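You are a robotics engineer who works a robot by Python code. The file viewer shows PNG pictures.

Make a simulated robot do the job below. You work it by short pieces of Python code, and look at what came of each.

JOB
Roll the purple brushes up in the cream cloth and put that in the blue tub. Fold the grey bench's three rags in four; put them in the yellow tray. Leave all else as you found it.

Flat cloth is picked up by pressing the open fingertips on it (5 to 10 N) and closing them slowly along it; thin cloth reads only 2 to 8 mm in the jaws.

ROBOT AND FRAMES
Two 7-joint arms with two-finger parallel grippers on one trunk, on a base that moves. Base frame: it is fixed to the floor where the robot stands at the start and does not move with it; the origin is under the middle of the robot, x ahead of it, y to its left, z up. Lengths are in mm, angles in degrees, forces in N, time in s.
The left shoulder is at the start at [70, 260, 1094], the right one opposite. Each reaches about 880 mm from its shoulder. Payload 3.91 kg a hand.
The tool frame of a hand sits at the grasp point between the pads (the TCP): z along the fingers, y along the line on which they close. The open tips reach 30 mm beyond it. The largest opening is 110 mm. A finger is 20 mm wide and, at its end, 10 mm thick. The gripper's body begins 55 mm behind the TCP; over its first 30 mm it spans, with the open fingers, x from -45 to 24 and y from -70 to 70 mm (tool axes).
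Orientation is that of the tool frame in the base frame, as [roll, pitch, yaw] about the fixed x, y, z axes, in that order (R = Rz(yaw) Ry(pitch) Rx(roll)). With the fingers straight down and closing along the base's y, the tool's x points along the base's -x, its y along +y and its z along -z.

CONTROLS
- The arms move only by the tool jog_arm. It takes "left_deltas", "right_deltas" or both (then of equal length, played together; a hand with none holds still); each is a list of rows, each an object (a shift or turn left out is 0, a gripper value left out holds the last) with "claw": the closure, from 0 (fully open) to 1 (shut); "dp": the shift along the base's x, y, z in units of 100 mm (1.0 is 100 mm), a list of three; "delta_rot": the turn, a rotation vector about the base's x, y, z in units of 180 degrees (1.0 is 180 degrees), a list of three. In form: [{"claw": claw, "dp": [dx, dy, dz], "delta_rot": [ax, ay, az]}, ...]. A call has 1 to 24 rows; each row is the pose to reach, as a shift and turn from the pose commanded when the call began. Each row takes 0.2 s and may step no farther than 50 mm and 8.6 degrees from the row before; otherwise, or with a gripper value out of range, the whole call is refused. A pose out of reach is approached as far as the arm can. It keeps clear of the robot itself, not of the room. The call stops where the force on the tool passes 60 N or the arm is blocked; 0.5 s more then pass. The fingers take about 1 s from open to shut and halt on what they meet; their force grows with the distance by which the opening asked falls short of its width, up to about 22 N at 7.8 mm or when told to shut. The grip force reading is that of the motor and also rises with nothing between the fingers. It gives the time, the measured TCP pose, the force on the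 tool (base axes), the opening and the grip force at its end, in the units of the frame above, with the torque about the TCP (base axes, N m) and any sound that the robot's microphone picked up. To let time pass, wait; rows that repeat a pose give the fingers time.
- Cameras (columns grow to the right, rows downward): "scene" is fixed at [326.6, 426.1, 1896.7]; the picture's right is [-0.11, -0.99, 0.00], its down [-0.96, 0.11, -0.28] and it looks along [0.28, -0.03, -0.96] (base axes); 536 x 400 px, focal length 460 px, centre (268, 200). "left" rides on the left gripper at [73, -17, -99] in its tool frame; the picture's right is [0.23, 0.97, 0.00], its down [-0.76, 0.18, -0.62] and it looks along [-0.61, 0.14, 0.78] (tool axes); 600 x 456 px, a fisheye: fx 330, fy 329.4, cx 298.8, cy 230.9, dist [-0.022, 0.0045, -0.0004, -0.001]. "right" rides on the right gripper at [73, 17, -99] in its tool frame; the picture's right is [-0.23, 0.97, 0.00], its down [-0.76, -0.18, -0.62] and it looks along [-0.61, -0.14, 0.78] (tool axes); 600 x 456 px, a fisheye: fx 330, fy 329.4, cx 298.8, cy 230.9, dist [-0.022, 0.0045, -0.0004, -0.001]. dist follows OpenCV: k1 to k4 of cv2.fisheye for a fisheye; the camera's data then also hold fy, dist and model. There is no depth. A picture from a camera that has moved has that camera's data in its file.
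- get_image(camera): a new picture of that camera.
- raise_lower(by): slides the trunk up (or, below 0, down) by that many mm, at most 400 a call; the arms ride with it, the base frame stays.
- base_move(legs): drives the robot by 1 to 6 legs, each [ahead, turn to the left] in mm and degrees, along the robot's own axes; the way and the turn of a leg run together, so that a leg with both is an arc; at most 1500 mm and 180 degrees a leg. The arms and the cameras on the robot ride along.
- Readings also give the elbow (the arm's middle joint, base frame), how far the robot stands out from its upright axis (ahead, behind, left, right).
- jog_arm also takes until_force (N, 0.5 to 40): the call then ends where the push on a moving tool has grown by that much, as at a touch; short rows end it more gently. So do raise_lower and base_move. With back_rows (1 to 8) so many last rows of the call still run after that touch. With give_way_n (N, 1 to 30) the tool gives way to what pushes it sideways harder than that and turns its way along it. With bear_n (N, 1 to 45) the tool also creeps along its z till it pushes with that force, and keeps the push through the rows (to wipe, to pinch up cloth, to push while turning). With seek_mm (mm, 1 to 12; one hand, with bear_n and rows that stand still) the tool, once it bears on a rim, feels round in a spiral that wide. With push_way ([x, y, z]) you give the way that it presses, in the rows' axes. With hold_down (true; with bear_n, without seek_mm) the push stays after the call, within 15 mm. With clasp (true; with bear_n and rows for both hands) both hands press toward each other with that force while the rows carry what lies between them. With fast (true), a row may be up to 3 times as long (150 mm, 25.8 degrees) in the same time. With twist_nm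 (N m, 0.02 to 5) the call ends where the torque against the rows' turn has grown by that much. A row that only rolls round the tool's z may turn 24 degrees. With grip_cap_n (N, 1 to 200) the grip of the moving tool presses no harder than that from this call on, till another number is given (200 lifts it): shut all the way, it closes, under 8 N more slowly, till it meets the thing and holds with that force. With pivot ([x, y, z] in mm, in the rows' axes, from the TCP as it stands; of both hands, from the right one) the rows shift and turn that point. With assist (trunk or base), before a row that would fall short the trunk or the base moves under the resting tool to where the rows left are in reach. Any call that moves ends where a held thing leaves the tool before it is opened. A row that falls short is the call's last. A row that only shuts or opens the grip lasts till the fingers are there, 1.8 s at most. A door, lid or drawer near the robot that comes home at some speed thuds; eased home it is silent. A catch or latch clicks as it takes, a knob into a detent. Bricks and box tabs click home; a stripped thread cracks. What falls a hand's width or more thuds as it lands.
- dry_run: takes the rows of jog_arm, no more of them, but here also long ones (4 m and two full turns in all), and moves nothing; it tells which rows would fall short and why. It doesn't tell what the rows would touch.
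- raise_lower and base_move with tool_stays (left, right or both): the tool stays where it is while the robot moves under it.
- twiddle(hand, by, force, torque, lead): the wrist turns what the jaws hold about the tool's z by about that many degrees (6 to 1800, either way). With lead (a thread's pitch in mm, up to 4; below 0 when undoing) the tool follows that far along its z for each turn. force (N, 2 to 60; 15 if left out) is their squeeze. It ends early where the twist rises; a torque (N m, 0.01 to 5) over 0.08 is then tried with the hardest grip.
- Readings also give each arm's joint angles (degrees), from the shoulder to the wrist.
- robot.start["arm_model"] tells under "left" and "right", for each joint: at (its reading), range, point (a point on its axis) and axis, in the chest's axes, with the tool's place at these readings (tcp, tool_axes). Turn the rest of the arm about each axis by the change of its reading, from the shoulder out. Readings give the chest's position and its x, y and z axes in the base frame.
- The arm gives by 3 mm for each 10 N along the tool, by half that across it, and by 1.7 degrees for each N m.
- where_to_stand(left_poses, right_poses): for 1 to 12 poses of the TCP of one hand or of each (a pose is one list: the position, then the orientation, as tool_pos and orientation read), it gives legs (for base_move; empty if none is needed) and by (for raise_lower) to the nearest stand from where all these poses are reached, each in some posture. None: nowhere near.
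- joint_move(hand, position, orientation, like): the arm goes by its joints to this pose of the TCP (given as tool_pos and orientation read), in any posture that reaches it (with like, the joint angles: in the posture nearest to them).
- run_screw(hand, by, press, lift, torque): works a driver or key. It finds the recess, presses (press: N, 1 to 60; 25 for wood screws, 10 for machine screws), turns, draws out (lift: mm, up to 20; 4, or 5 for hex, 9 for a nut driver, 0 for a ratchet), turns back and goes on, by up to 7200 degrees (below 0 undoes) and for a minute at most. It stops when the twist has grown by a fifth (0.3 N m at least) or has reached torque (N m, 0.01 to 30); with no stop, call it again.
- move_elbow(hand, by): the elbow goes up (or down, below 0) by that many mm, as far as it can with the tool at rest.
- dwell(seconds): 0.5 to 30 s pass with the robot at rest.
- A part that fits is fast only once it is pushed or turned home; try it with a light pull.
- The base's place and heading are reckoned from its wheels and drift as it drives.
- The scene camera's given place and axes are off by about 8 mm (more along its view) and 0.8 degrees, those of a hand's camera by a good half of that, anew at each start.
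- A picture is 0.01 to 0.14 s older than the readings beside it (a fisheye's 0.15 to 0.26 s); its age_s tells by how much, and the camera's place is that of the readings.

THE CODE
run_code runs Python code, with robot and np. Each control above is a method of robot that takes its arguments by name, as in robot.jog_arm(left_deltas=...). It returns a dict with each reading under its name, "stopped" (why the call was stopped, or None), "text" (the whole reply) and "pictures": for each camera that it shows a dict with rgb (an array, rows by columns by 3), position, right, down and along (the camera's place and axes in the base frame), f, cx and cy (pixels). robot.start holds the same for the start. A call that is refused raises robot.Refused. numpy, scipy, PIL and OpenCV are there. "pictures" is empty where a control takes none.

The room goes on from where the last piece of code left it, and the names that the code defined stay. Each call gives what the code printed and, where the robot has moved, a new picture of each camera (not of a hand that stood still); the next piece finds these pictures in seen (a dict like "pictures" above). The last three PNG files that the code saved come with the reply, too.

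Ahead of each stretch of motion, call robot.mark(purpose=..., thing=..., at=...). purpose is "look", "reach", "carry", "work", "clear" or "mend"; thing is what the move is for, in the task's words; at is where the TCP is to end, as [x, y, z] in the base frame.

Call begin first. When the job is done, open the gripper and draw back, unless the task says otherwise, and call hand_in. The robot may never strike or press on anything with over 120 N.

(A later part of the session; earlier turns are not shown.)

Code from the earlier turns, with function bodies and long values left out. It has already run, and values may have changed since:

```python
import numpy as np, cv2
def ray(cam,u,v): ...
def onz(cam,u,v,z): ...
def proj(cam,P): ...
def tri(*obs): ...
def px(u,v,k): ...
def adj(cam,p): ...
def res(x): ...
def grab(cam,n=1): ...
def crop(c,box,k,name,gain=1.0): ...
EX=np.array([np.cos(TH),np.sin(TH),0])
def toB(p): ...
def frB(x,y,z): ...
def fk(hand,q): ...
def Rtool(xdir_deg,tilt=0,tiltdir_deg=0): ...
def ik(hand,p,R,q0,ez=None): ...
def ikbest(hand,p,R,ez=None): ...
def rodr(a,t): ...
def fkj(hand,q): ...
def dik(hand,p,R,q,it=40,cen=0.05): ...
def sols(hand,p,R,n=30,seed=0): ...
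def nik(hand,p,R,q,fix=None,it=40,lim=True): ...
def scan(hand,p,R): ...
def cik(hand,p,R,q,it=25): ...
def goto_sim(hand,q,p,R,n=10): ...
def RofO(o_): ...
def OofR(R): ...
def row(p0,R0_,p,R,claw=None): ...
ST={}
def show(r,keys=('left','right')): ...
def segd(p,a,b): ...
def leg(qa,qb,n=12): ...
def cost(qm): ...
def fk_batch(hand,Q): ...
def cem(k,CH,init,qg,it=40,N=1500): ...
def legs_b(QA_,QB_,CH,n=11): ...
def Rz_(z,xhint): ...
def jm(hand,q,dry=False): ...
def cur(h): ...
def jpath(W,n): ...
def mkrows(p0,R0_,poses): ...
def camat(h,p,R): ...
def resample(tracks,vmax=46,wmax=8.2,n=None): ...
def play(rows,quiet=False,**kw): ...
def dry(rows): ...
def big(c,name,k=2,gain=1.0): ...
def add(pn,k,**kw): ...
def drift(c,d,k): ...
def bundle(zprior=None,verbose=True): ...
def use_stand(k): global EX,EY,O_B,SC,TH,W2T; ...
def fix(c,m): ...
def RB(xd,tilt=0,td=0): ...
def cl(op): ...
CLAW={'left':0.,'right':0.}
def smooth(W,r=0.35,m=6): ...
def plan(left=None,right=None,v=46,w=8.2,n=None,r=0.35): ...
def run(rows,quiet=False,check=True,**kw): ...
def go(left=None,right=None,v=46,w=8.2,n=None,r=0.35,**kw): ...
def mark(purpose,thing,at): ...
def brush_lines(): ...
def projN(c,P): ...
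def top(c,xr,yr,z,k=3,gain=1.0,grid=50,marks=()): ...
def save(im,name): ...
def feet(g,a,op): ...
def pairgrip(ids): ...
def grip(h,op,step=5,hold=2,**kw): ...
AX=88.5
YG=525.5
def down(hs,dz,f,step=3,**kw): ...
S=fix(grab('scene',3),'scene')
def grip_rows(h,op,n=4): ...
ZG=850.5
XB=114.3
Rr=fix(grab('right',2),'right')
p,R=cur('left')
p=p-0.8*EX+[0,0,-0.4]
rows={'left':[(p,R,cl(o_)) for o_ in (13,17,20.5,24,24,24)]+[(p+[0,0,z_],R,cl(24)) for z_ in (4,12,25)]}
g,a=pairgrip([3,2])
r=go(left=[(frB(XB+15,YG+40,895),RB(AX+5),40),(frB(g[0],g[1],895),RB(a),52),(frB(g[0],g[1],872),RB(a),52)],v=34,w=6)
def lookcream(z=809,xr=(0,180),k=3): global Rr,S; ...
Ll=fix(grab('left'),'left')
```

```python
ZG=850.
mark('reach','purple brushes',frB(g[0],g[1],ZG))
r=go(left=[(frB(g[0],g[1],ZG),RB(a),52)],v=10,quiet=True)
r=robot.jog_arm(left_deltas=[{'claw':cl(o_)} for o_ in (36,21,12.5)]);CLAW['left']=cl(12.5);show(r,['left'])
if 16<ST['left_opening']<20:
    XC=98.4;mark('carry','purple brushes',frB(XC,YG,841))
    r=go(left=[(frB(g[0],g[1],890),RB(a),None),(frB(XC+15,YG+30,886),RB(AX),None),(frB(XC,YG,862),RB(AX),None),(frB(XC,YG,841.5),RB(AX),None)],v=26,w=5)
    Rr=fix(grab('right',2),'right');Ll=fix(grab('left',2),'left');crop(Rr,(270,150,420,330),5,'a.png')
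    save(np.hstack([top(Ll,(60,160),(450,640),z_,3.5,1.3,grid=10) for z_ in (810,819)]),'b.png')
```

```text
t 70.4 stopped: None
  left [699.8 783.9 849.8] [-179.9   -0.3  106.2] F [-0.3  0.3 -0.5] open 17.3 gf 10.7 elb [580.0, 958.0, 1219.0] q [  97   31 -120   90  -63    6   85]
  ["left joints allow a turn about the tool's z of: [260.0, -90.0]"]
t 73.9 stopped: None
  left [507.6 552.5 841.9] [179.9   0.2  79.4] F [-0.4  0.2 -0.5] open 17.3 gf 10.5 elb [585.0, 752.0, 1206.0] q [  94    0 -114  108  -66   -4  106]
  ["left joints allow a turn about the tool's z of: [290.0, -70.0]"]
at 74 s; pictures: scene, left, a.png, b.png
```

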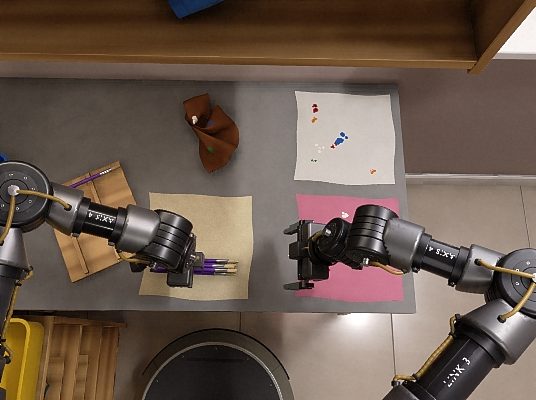

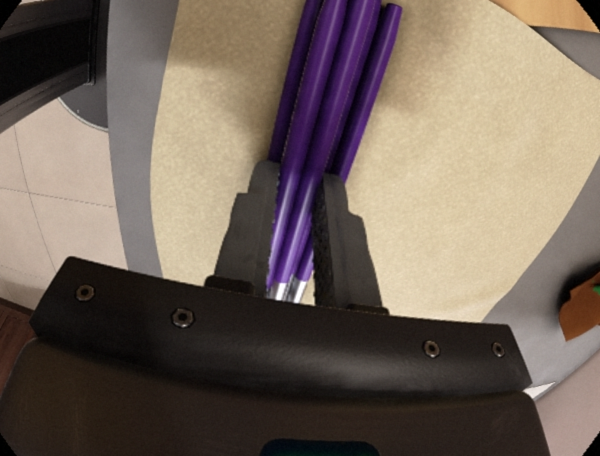

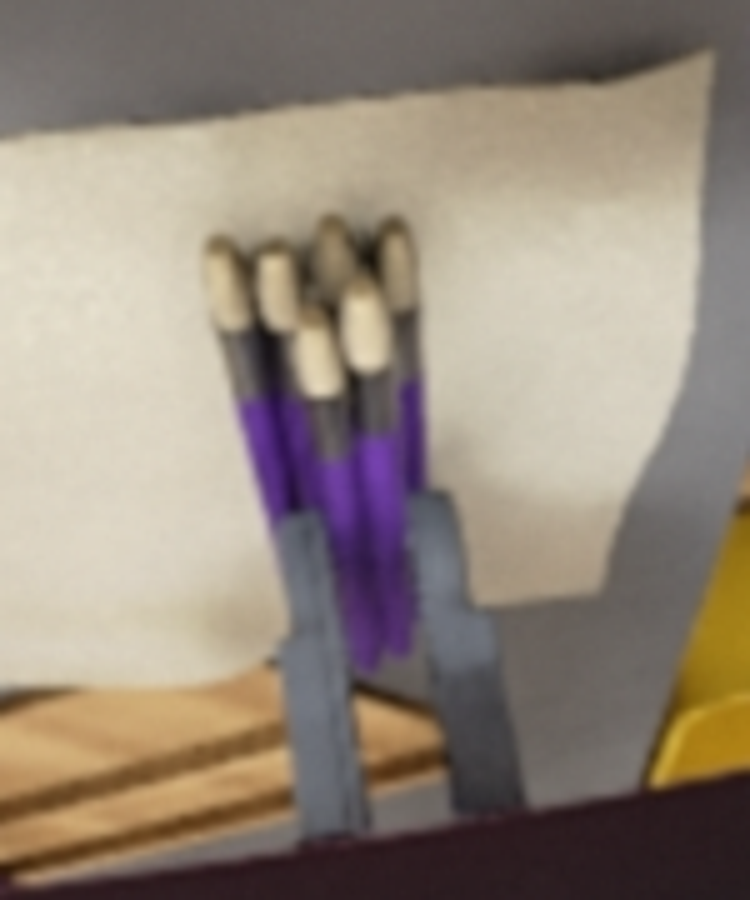

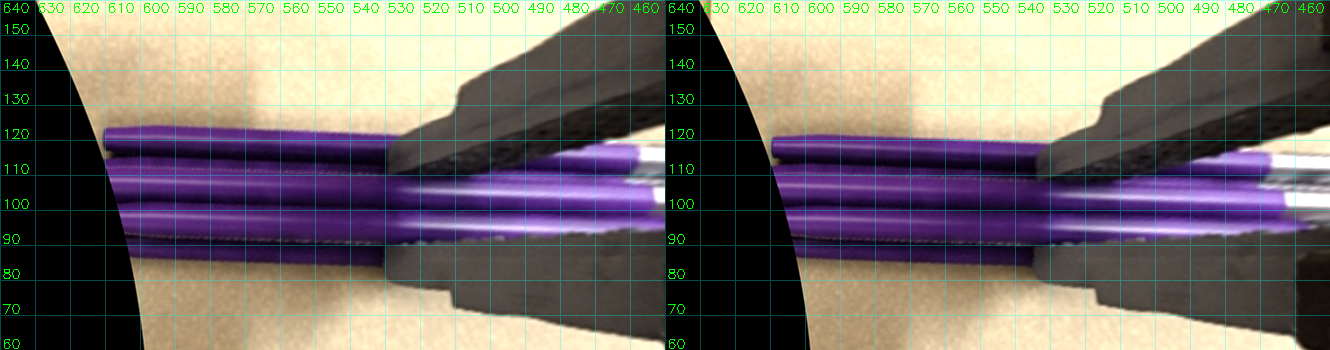

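```python
p,R=cur('left');mark('clear','purple brushes',p+[0,0,50]);p=p+[0,0,-0.6]
rows={'left':[(p,R,cl(o_)) for o_ in (13,17,20.5,24,24,24)]+[(p+[0,0,z_],R,cl(24)) for z_ in (4,12,25)]}
r=run(rows,quiet=True)
g,a=pairgrip([1]);mark('reach','purple brushes',frB(g[0],g[1],ZG))
r=go(left=[(frB(XB+15,YG+40,895),RB(AX+5),26),(frB(g[0],g[1],895),RB(a),28),(frB(g[0],g[1],872),RB(a),28)],v=36,w=6)
lookcream();Ll=fix(grab('left'),'left')
save(top(Ll,(200,380),(680,910),828,2.5,1.4,marks=feet(g,a,28)),'b.png');crop(Rr,(270,150,420,330),4,'c.png')
```

```text
t 79.8 stopped: None
  left [743.9 798.  872.1] [-179.9   -0.1  107.9] F [ 0.   0.  -0.2] open 27.4 gf 0.0 elb [582.0, 947.0, 1228.0] q [  98   30 -121   79  -65   12   78]
  ["left joints allow a turn about the tool's z of: [260.0, -100.0]"]
at 80 s; pictures: scene, left, a.png, b.png, c.png
```

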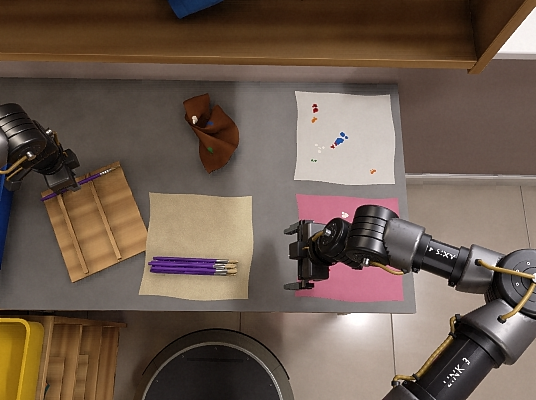

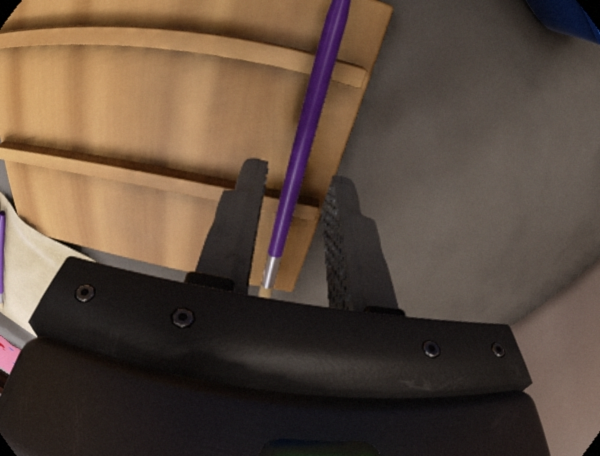

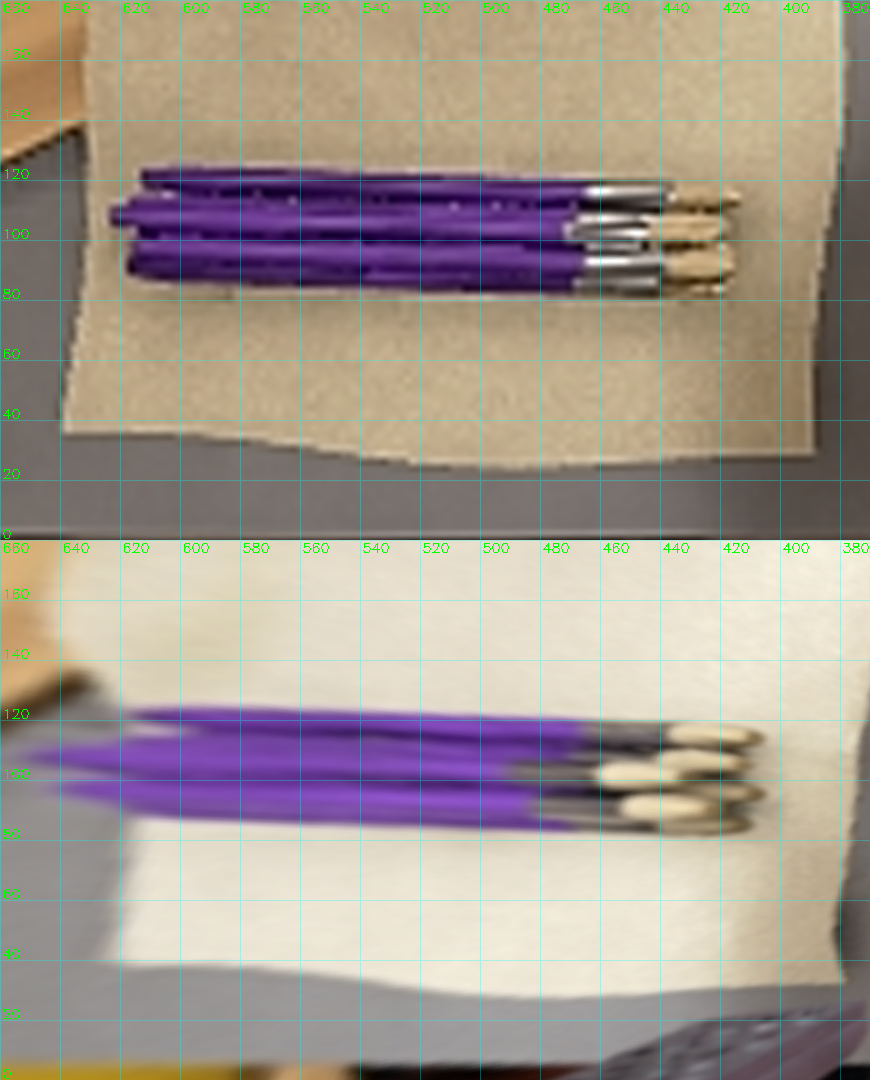

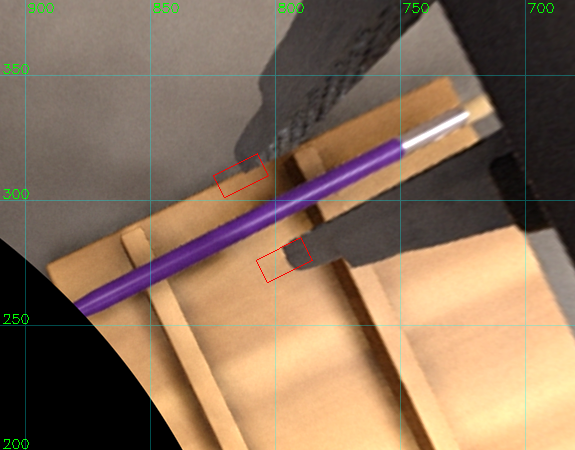

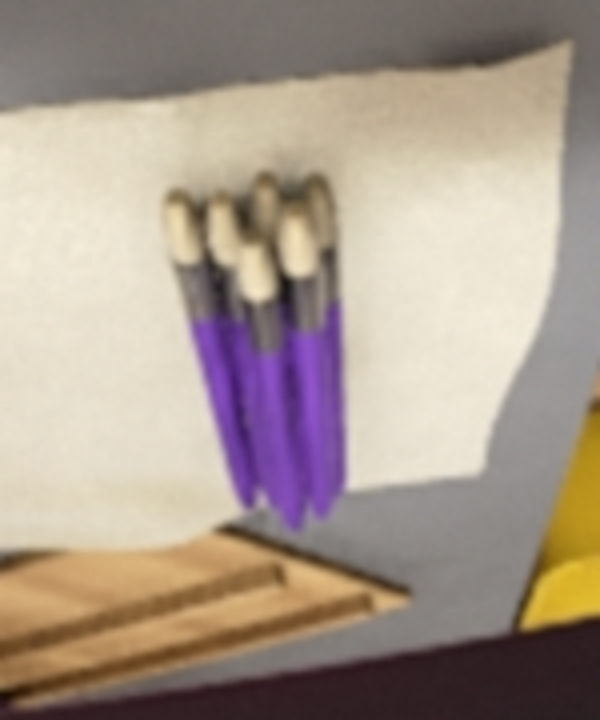

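```python
mark('reach','purple brushes',frB(g[0],g[1],ZG))
r=go(left=[(frB(g[0],g[1],ZG),RB(a),28)],v=10,quiet=True)
r=robot.jog_arm(left_deltas=[{'claw':cl(o_)} for o_ in (14,4.5)]);CLAW['left']=cl(4.5);show(r,['left'])
if 6.5<ST['left_opening']<11:
    XC=113.2;mark('carry','purple brushes',frB(XC,YG-3,849))
    r=go(left=[(frB(g[0],g[1],890),RB(a),None),(frB(XC+15,YG+30,888),RB(AX),None),(frB(XC,YG-3,868),RB(AX),None),(frB(XC,YG-3,849.3),RB(AX),None)],v=28,w=5)
    Rr=fix(grab('right',2),'right');Ll=fix(grab('left',2),'left');crop(Rr,(270,150,420,330),5,'a.png')
    save(np.hstack([top(Ll,(60,160),(450,640),z_,3.5,1.3,grid=10) for z_ in (814,827)]),'b.png')
```

```text
t 82.3 stopped: None
  left [743.9 798.3 849.8] [179.9   0.  107.9] F [0.  0.2 0.3] open 9.4 gf 14.3 elb [584.0, 944.0, 1217.0] q [  97   29 -123   78  -62   11   78]
  ["left joints allow a turn about the tool's z of: [260.0, -100.0]"]
t 85.6 stopped: None
  left [522.6 547.3 849.5] [-179.9    0.1   79.6] F [ 0.   0.3 -0.3] open 9.4 gf 14.4 elb [585.0, 752.0, 1212.0] q [  95    0 -114  105  -66   -1  104]
  ["left joints allow a turn about the tool's z of: [280.0, -70.0]"]
at 86 s; pictures: scene, left, a.png, b.png
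```

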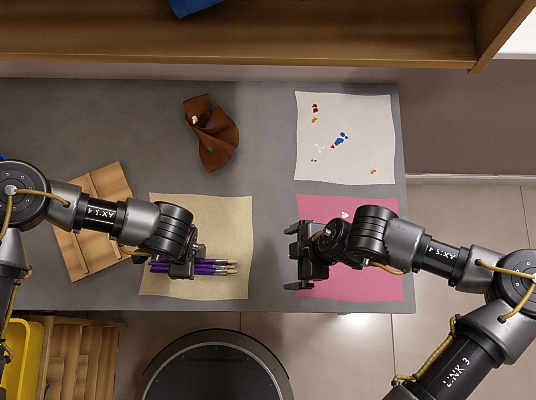

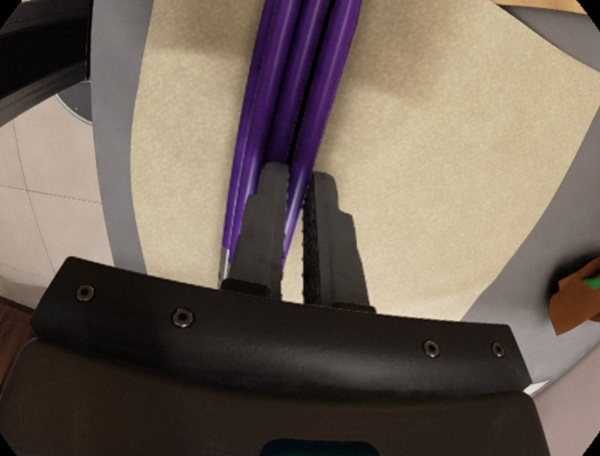

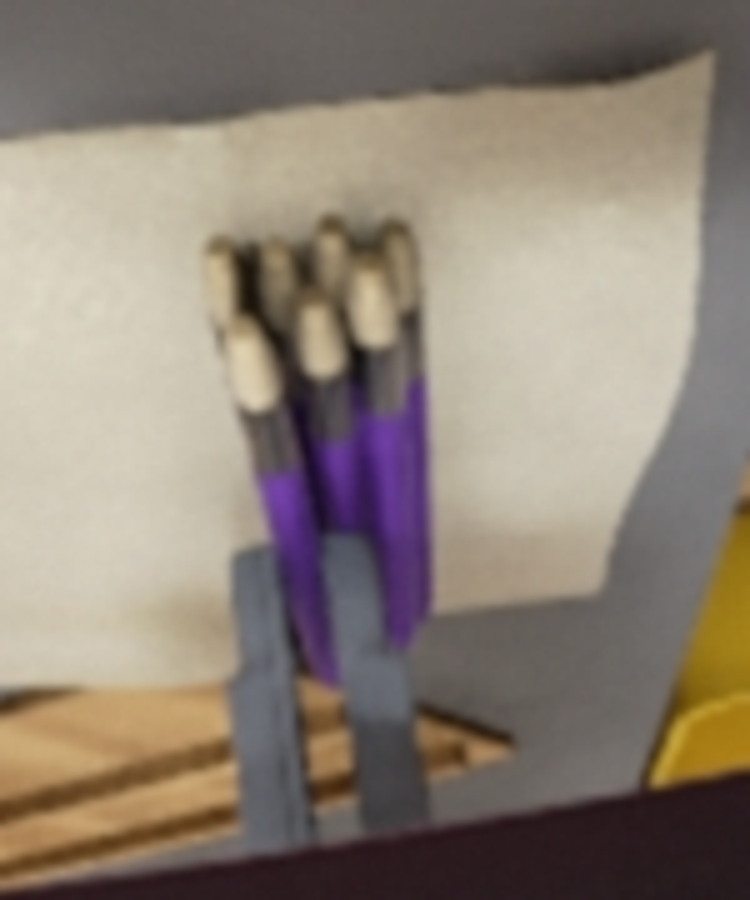

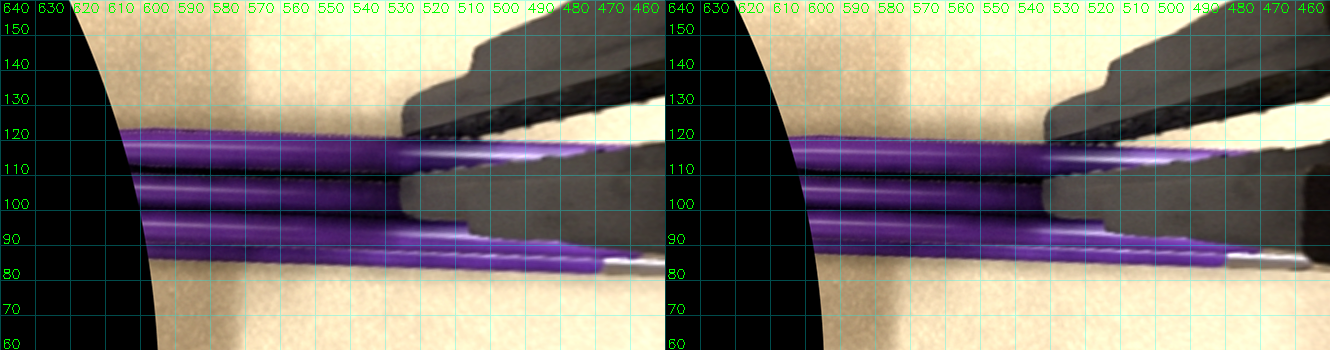

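```python
p,R=cur('left');mark('clear','purple brushes',p+[0,0,30]);p=p+[0,0,-1]-0.3*EX
rows={'left':[(p,R,cl(o_)) for o_ in (5,9,12.5,16,16,16)]+[(p+[0,0,z_],R,cl(16)) for z_ in (4,12,24)]}
r=run(rows,quiet=True)
YL,YR=584,440
PL=(56,YL);PR=(51,YR)
mark('reach','cream cloth',frB(*PL,832))
rows=plan(left=[(frB(75,YL-10,878),RB(AX),28),(frB(*PL,850),RB(AX),30)],right=[(frB(65,YR-30,885),RB(AX-180,8,90),45),(frB(*PR,850),RB(AX-180),32)],v=26,w=5)
print(dry(rows));r=run(rows)
def both(z=804,xr=(0,180),k=3,yr=(370,660),marks=()):
    global Ll,Rr,S
    Ll=fix(grab('left',2),'left');Rr=fix(grab('right',2),'right');S=fix(grab('scene',2),'scene')
    save(np.vstack([top(Ll,xr,yr,z,k,1.2,grid=20,marks=marks),top(Rr,xr,yr,z,k,grid=20,marks=marks)]),'a.png')
both(marks=feet(PL,AX,30)+feet(PR,AX,32))
```

```text
every row is in reach
t 90.0 stopped: None
  left [475.7 616.4 849.8] [-180.     0.1   79.6] F [ 0.   0.2 -0.3] open 29.0 gf 0.0 elb [593.0, 796.0, 1210.0] q [  94    7 -115  124  -67  -10  114]
  right [447.1 475.  849.9] [-179.8    0.  -100.4] F [ 0.  -0.1  0.1] open 32.4 gf 0.2 elb [499.0, 269.0, 1212.0] q [  95    4 -115  122  -67   -9  116]
  ["left joints allow a turn about the tool's z of: [280.0, -60.0]", "right joints allow a turn about the tool's z of: [50.0, -290.0]"]
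at 90 s; pictures: scene, right, left, a.png
```

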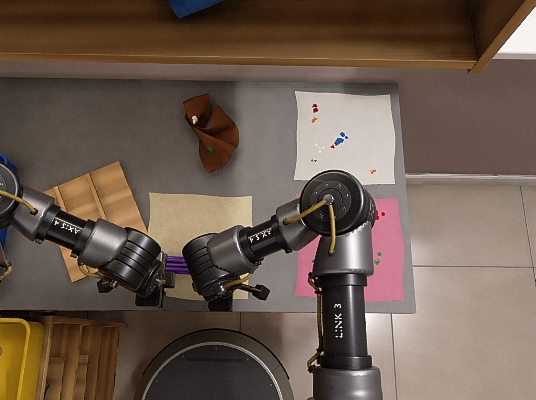

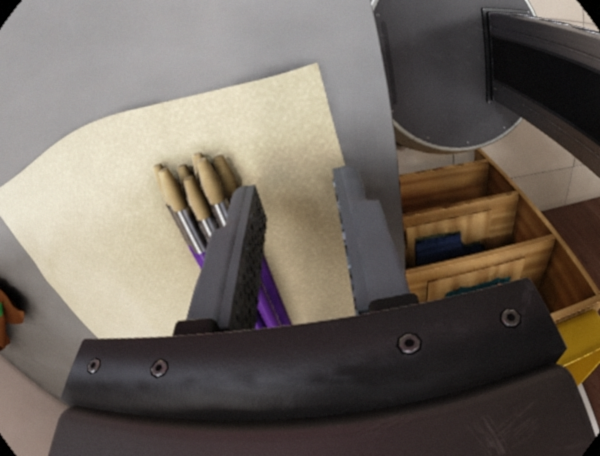

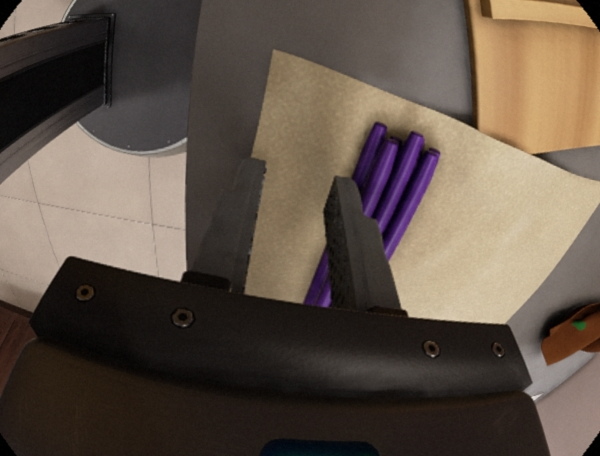

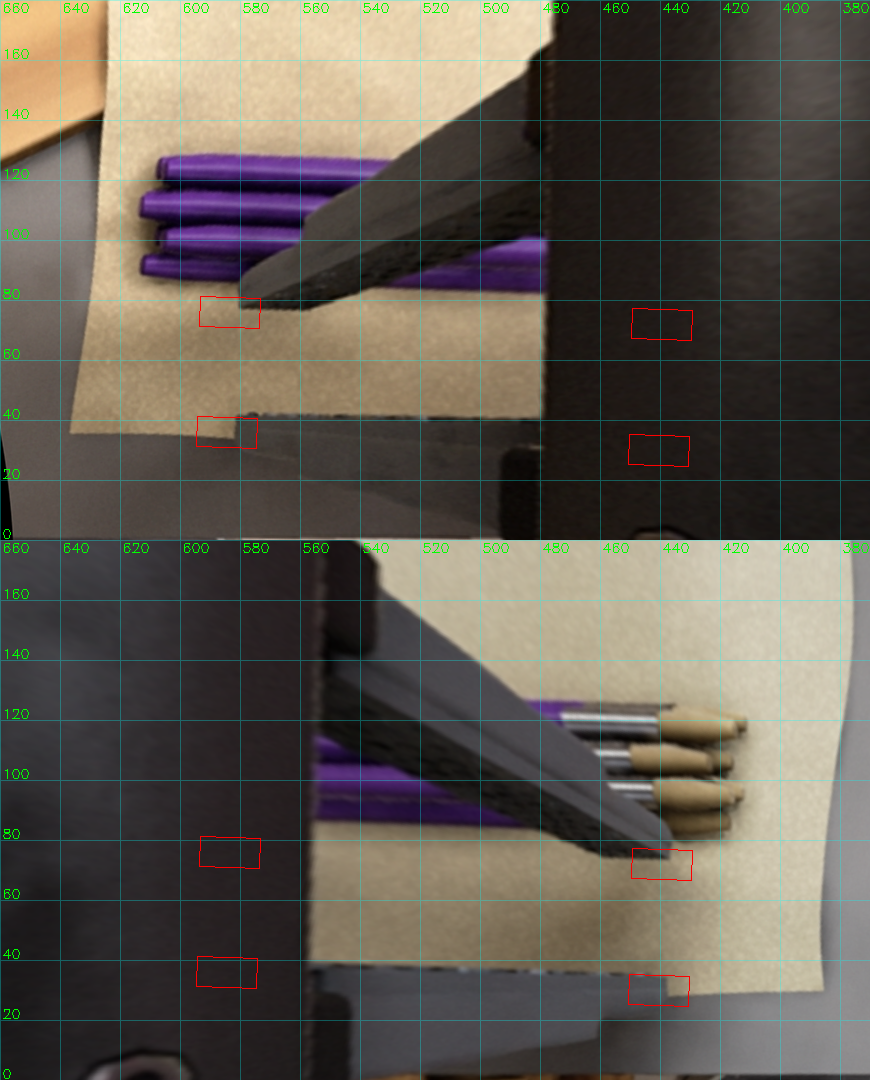

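```python
r=down(['left','right'],25,3.0,3)
print(r['left_wrist_torque'],r['right_wrist_torque'])
```

```text
t 92.2 stopped: stopped in row 9 (left hand): the force on the tool changed by as much as was asked; the commanded pose now lies on the row's line, as far along as the tool got
  left [476.3 617.1 831.1] [-180.     0.1   79.6] F [-0.1  0.1  0.6] open 29.0 gf 0.0 elb [594.0, 796.0, 1193.0] q [  92    7 -116  122  -67  -12  112]
  right [448.1 475.6 831.4] [-179.9    0.  -100.3] F [0.1 0.  0.8] open 32.4 gf 0.1 elb [500.0, 270.0, 1195.0] q [  92    4 -116  121  -66  -11  114]
  ["left joints allow a turn about the tool's z of: [280.0, -60.0]", "right joints allow a turn about the tool's z of: [60.0, -290.0]", "stopped in row 9 (left hand): the force on the tool changed by as much as was asked; the commanded pose now lies on the row's line, as far along as the tool got"]
[-0.01, -0.03, 0.01] [-0.02, -0.02, 0.01]
at 92 s; pictures: scene, right, left
```

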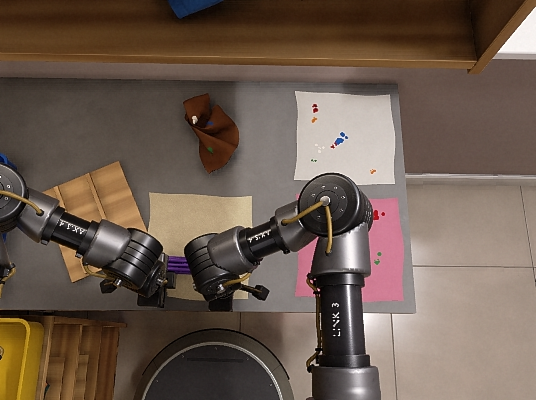

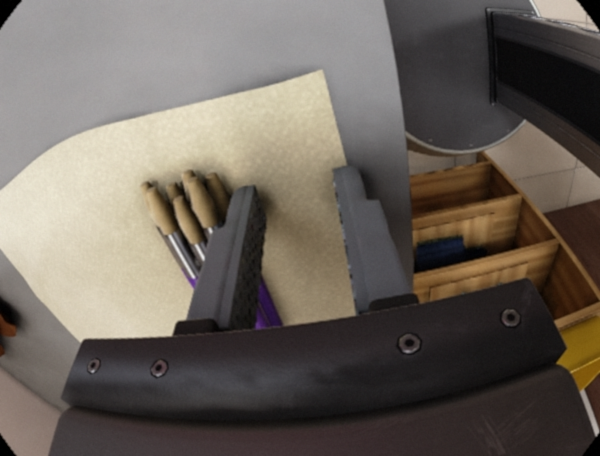

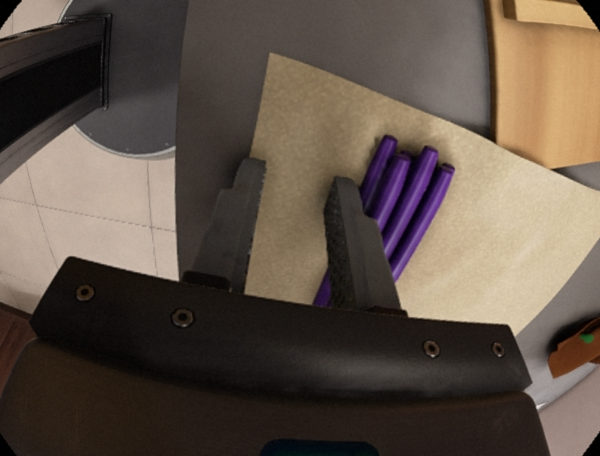

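```python
def pinch(shift,f=7,n=10,pre=3,post=3):
    "shift: {hand: total TCP shift (3-vector) while closing}"
    a={}
    for h,d in shift.items():
        c0=CLAW[h];d=np.array(d,float)
        a[h+'_deltas']=[{'claw':float(c0),'dp':[0,0,-0.005]}]*pre+[{'claw':float(c0+(1-c0)*(i+1)/n),'dp':[float(v) for v in (d*(i+1)/n+[0,0,-0.5])/100]} for i in range(n)]+[{'claw':1.0,'dp':[float(v) for v in (d+[0,0,-0.5])/100]}]*post
    r=robot.jog_arm(**a,bear_n=f)
    for h in shift:CLAW[h]=1.0
    show(r,list(shift));return r
mark('work','cream cloth',frB(69,YL,831))
r=pinch({'left':EX*12,'right':EX*13})
Ll=fix(grab('left',2),'left');Rr=fix(grab('right',2),'right');crop(Ll,(150,30,470,330),3,'a.png',1.3);crop(Rr,(110,40,430,340),3,'b.png')
```

```text
t 95.7 stopped: None
  left [485.  615.1 830.9] [-179.6    0.3   79.4] F [-4.8 -0.7  6. ] open 3.1 gf 2.1 elb [594.0, 801.0, 1193.0] q [  92    8 -116  120  -66  -10  109]
  right [457.8 474.8 831.2] [ 179.5    0.2 -100.7] F [-4.3  1.   8. ] open 1.9 gf 14.0 elb [499.0, 264.0, 1194.0] q [  92    5 -116  118  -66   -9  111]
  ["left joints allow a turn about the tool's z of: [280.0, -60.0]", "right joints allow a turn about the tool's z of: [60.0, -290.0]"]
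at 96 s; pictures: scene, right, left, a.png, b.png
```

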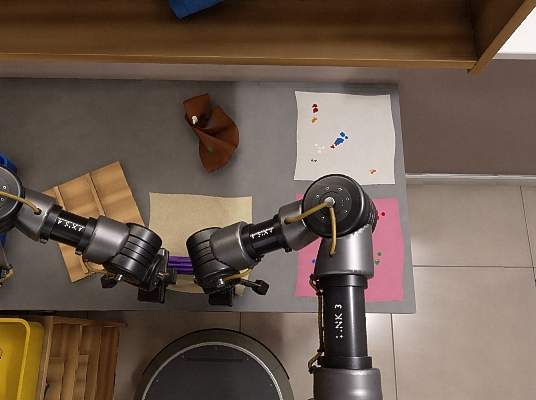

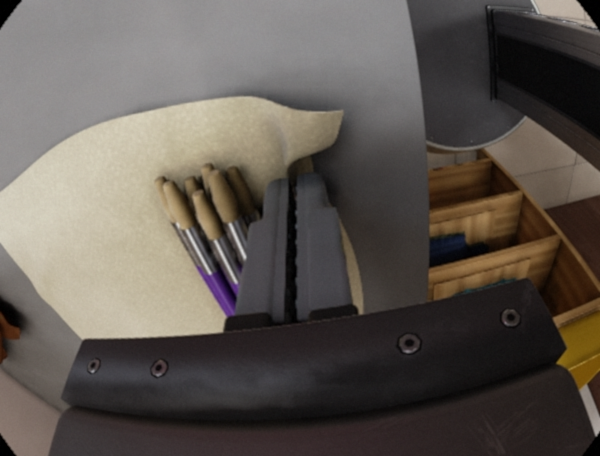

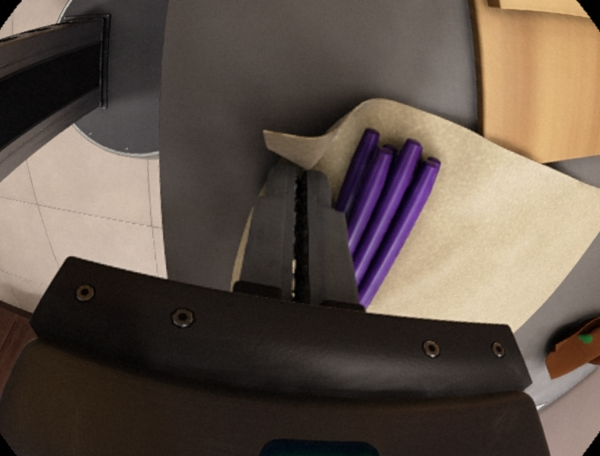

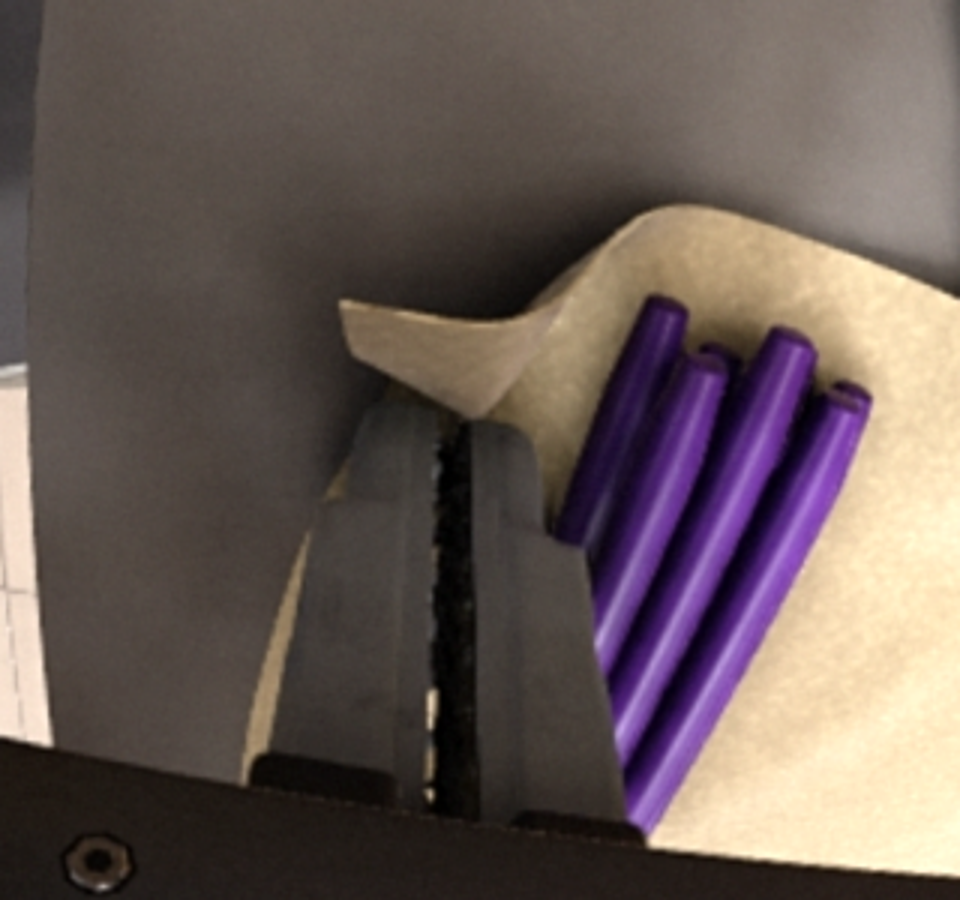

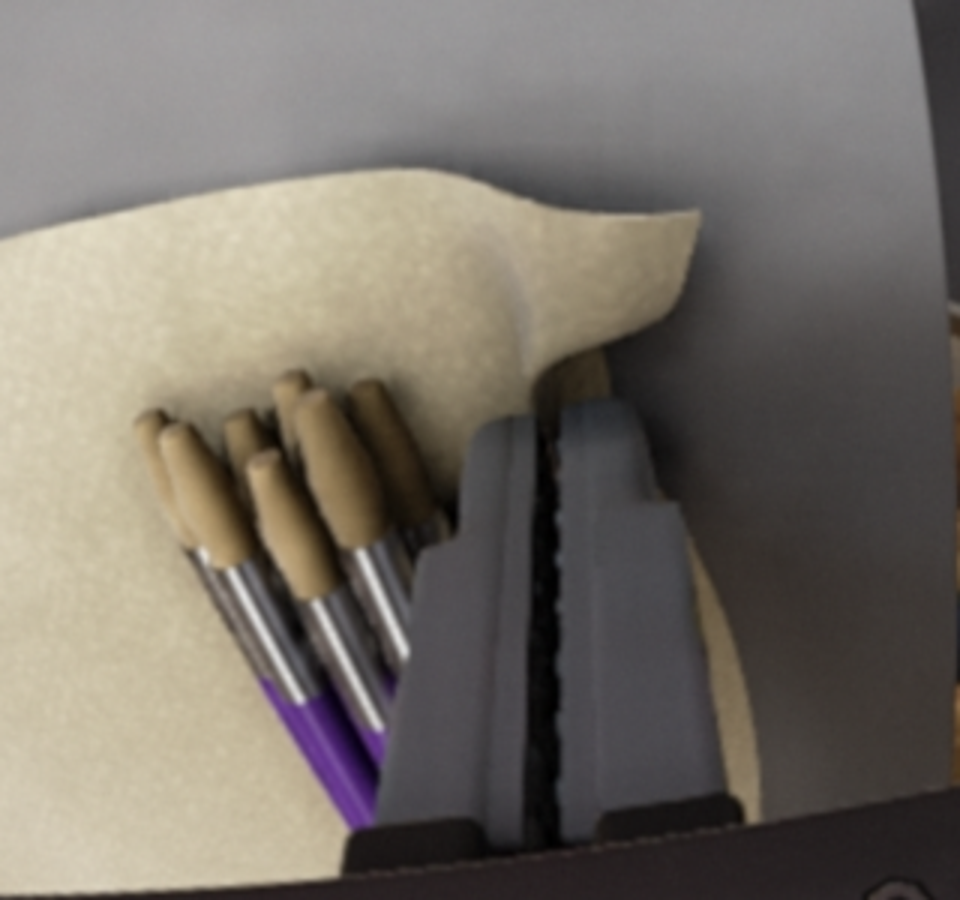

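```python
TIP=28.
def tipw(x,y,z,R,op=None): return (frB(x,y,z)-R[:,2]*TIP,R,op)
def tipnow(h): p,R=cur(h);return toB(p+R[:,2]*TIP)
print(tipnow('left'),tipnow('right'))
def pairpath(W,yl,yr,skew=0.026,op=None):
    L_=[];R_=[]
    for w in W:
        x,z,t=w[:3];o_=w[3] if len(w)>3 else op
        td=(AX+90) if t>=0 else (AX-90)
        L_.append(tipw(x+(yl-512)*skew,yl,z,RB(AX,abs(t),td),o_));R_.append(tipw(x+(yr-512)*skew,yr,z,RB(AX-180,abs(t),td),o_))
    return dict(left=L_,right=R_)
mark('work','cream cloth',frB(110,YL,851))
rows=plan(**pairpath([(64,806,0),(66,819,5),(77,828,25),(90,830,45)],YL,YR),v=9,w=4)
print(len(rows['left']));r=run(rows)
def close():
    global Ll,Rr
    Ll=fix(grab('left',2),'left');Rr=fix(grab('right',2),'right');crop(Ll,(110,0,530,330),2.5,'a.png',1.3);crop(Rr,(70,0,490,330),2.5,'b.png')
close()
```

```text
[ 65.6 583.6 802.9] [ 60.8 441.  803.2]
12
t 99.0 stopped: None
  left [533.5 607.8 847.2] [-135.6   -0.1   79.2] F [-0.3 -0.4 -0.4] open 1.7 gf 21.9 elb [584.0, 747.0, 1182.0] q [  91   -1 -127   73  -70   54   67]
  right [507.3 464.8 846.7] [ 135.4    0.2 -100.3] F [ 0.4  0.  -0.2] open 1.9 gf 13.7 elb [504.0, 312.0, 1174.0] q [  90   -3 -125   70  -73   54   66]
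  ["left joints allow a turn about the tool's z of: [260.0, 0.0]", "right joints allow a turn about the tool's z of: [0.0, -260.0]"]
at 99 s; pictures: scene, right, left, a.png, b.png
```

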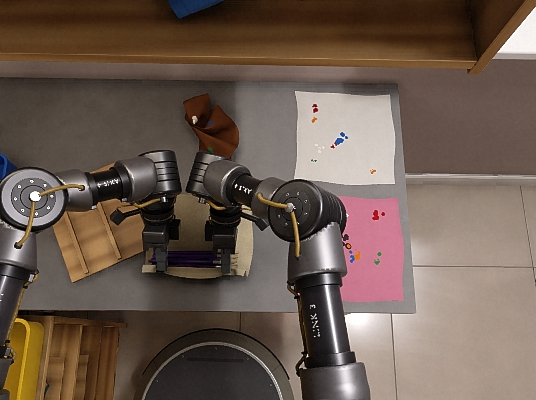

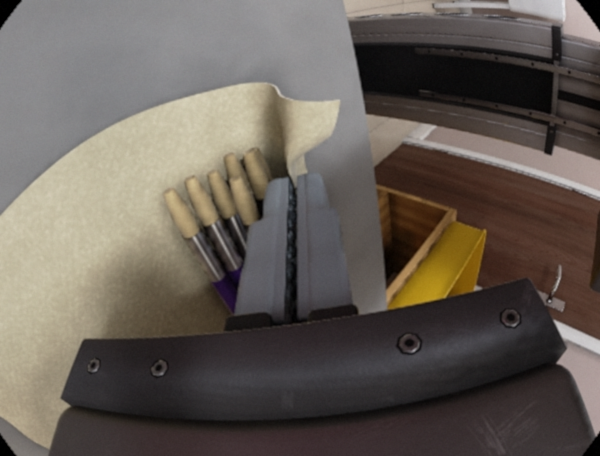

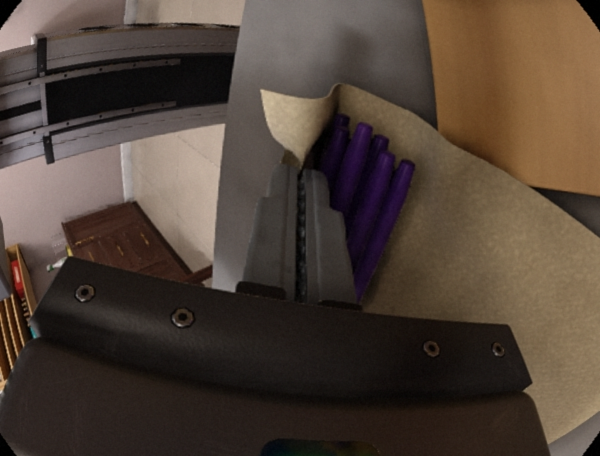

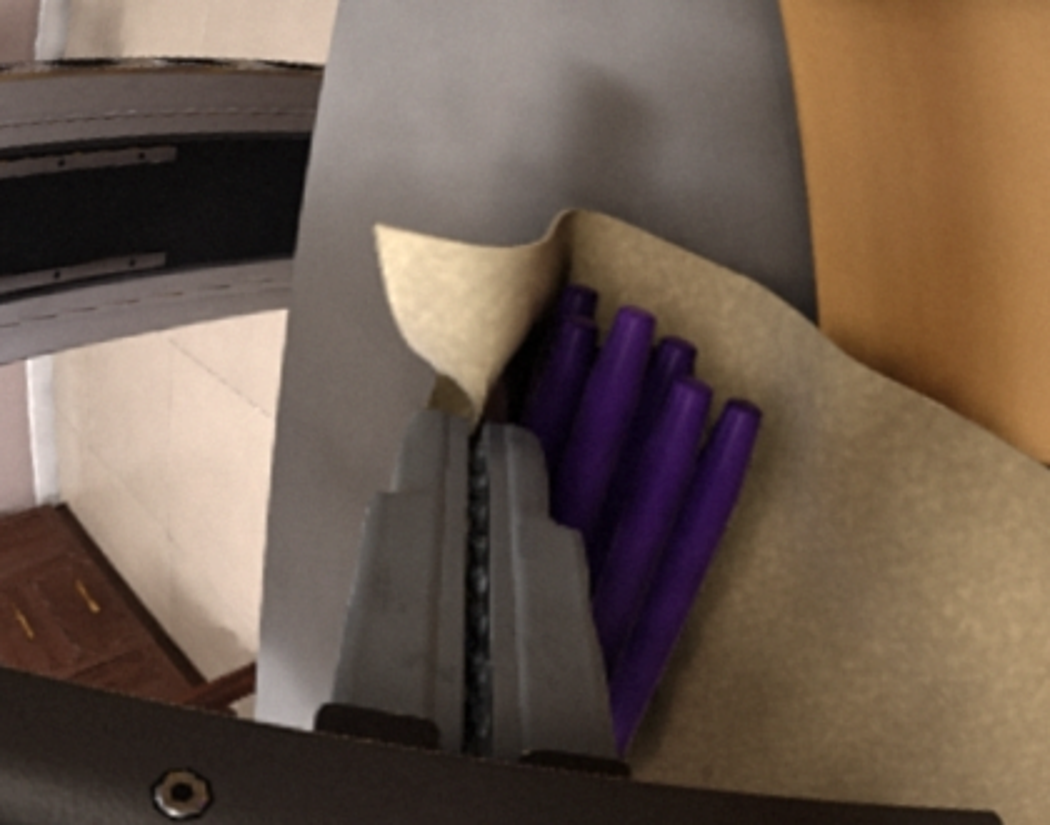

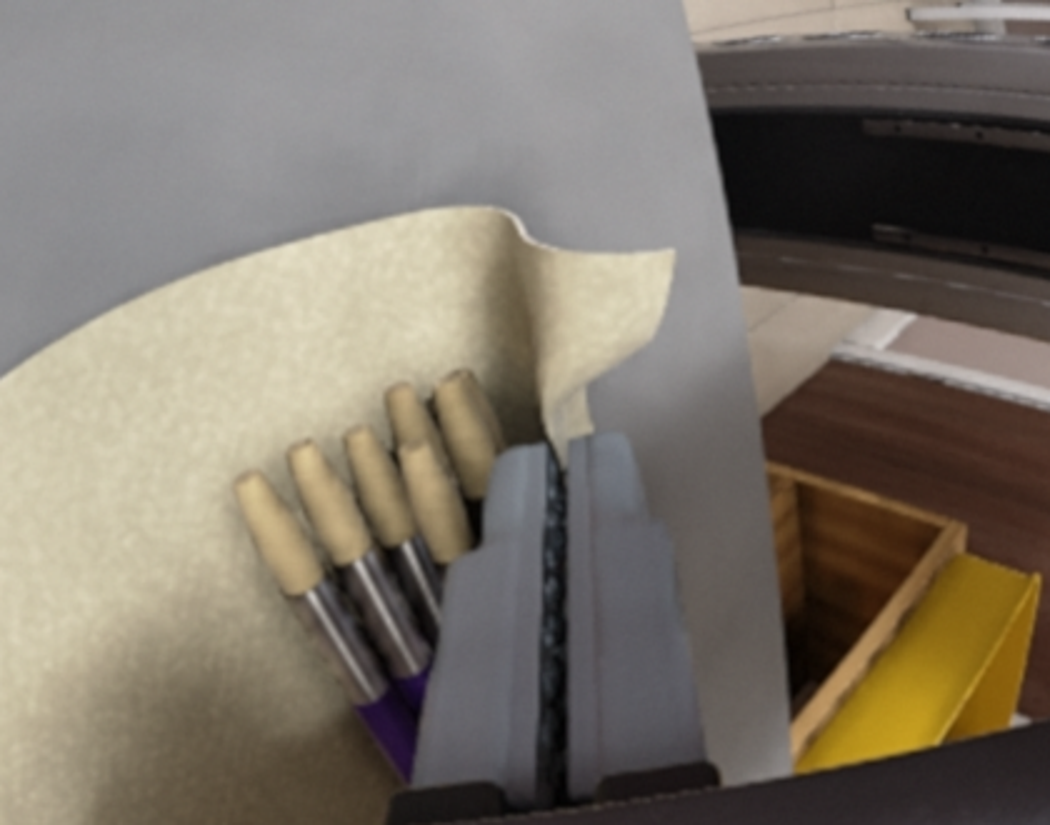

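```python
S=fix(grab('scene',3),'scene')
save(np.hstack([top(S,(20,320),(360,660),812,2.2,1.3,grid=20),top(Ll,(20,320),(460,700),810,2.2,1.3,grid=20),top(Rr,(20,320),(340,540),810,2.2,grid=20)]),'a.png')
print(tipnow('left'),tipnow('right'))
```

```text
[ 95.3 584.8 827.2] [ 91.8 439.3 826.8]
at 99 s; pictures: a.png
```

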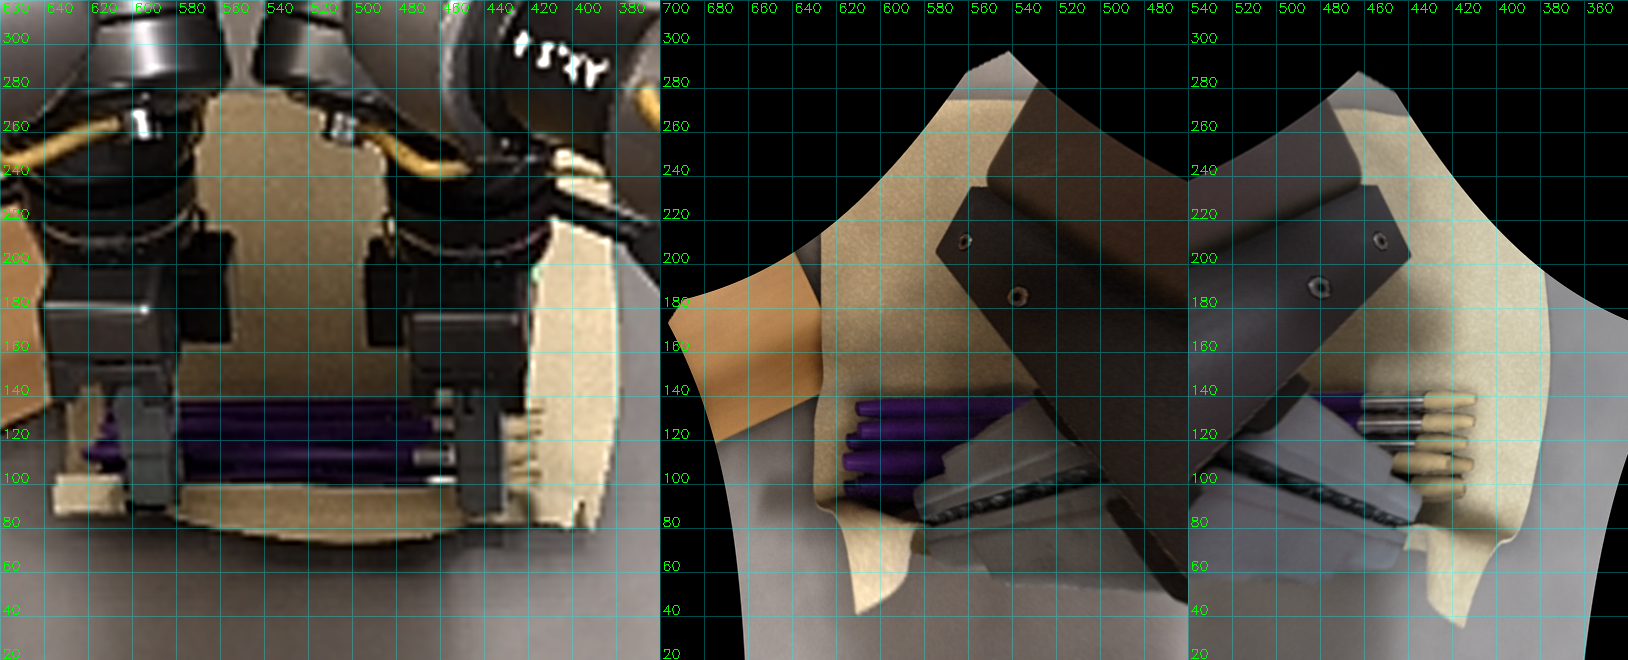

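```python
mark('work','cream cloth',frB(160,YL,905))
rows=plan(**pairpath([(118,853,36),(145,879,28)],YL,YR),v=8,w=4)
r=run(rows);close()
S=fix(grab('scene',2),'scene')
save(np.hstack([top(S,(20,320),(360,660),812,2.2,1.3,grid=20),top(Ll,(20,320),(460,700),810,2.2,1.3,grid=20),top(Rr,(20,320),(340,540),810,2.2,grid=20)]),'c.png')
print(tipnow('left'),tipnow('right'))
```

```text
t 101.6 stopped: None
  left [578.3 599.8 903.5] [-151.6    0.    79.7] F [ 0.   0.1 -0.5] open 1.7 gf 21.3 elb [588.0, 778.0, 1242.0] q [ 100    4 -120   81  -70   41   75]
  right [551.6 458.6 904. ] [ 152.     0.  -100.7] F [ 0.1 -0.1 -0.3] open 1.9 gf 13.3 elb [499.0, 281.0, 1234.0] q [  98    2 -116   79  -73   40   75]
  ["left joints allow a turn about the tool's z of: [260.0, -100.0]", "right joints allow a turn about the tool's z of: [100.0, -270.0]"]
[147.1 583.6 878.9] [143.1 440.  879.3]
at 102 s; pictures: scene, right, left, a.png, b.png, c.png
```

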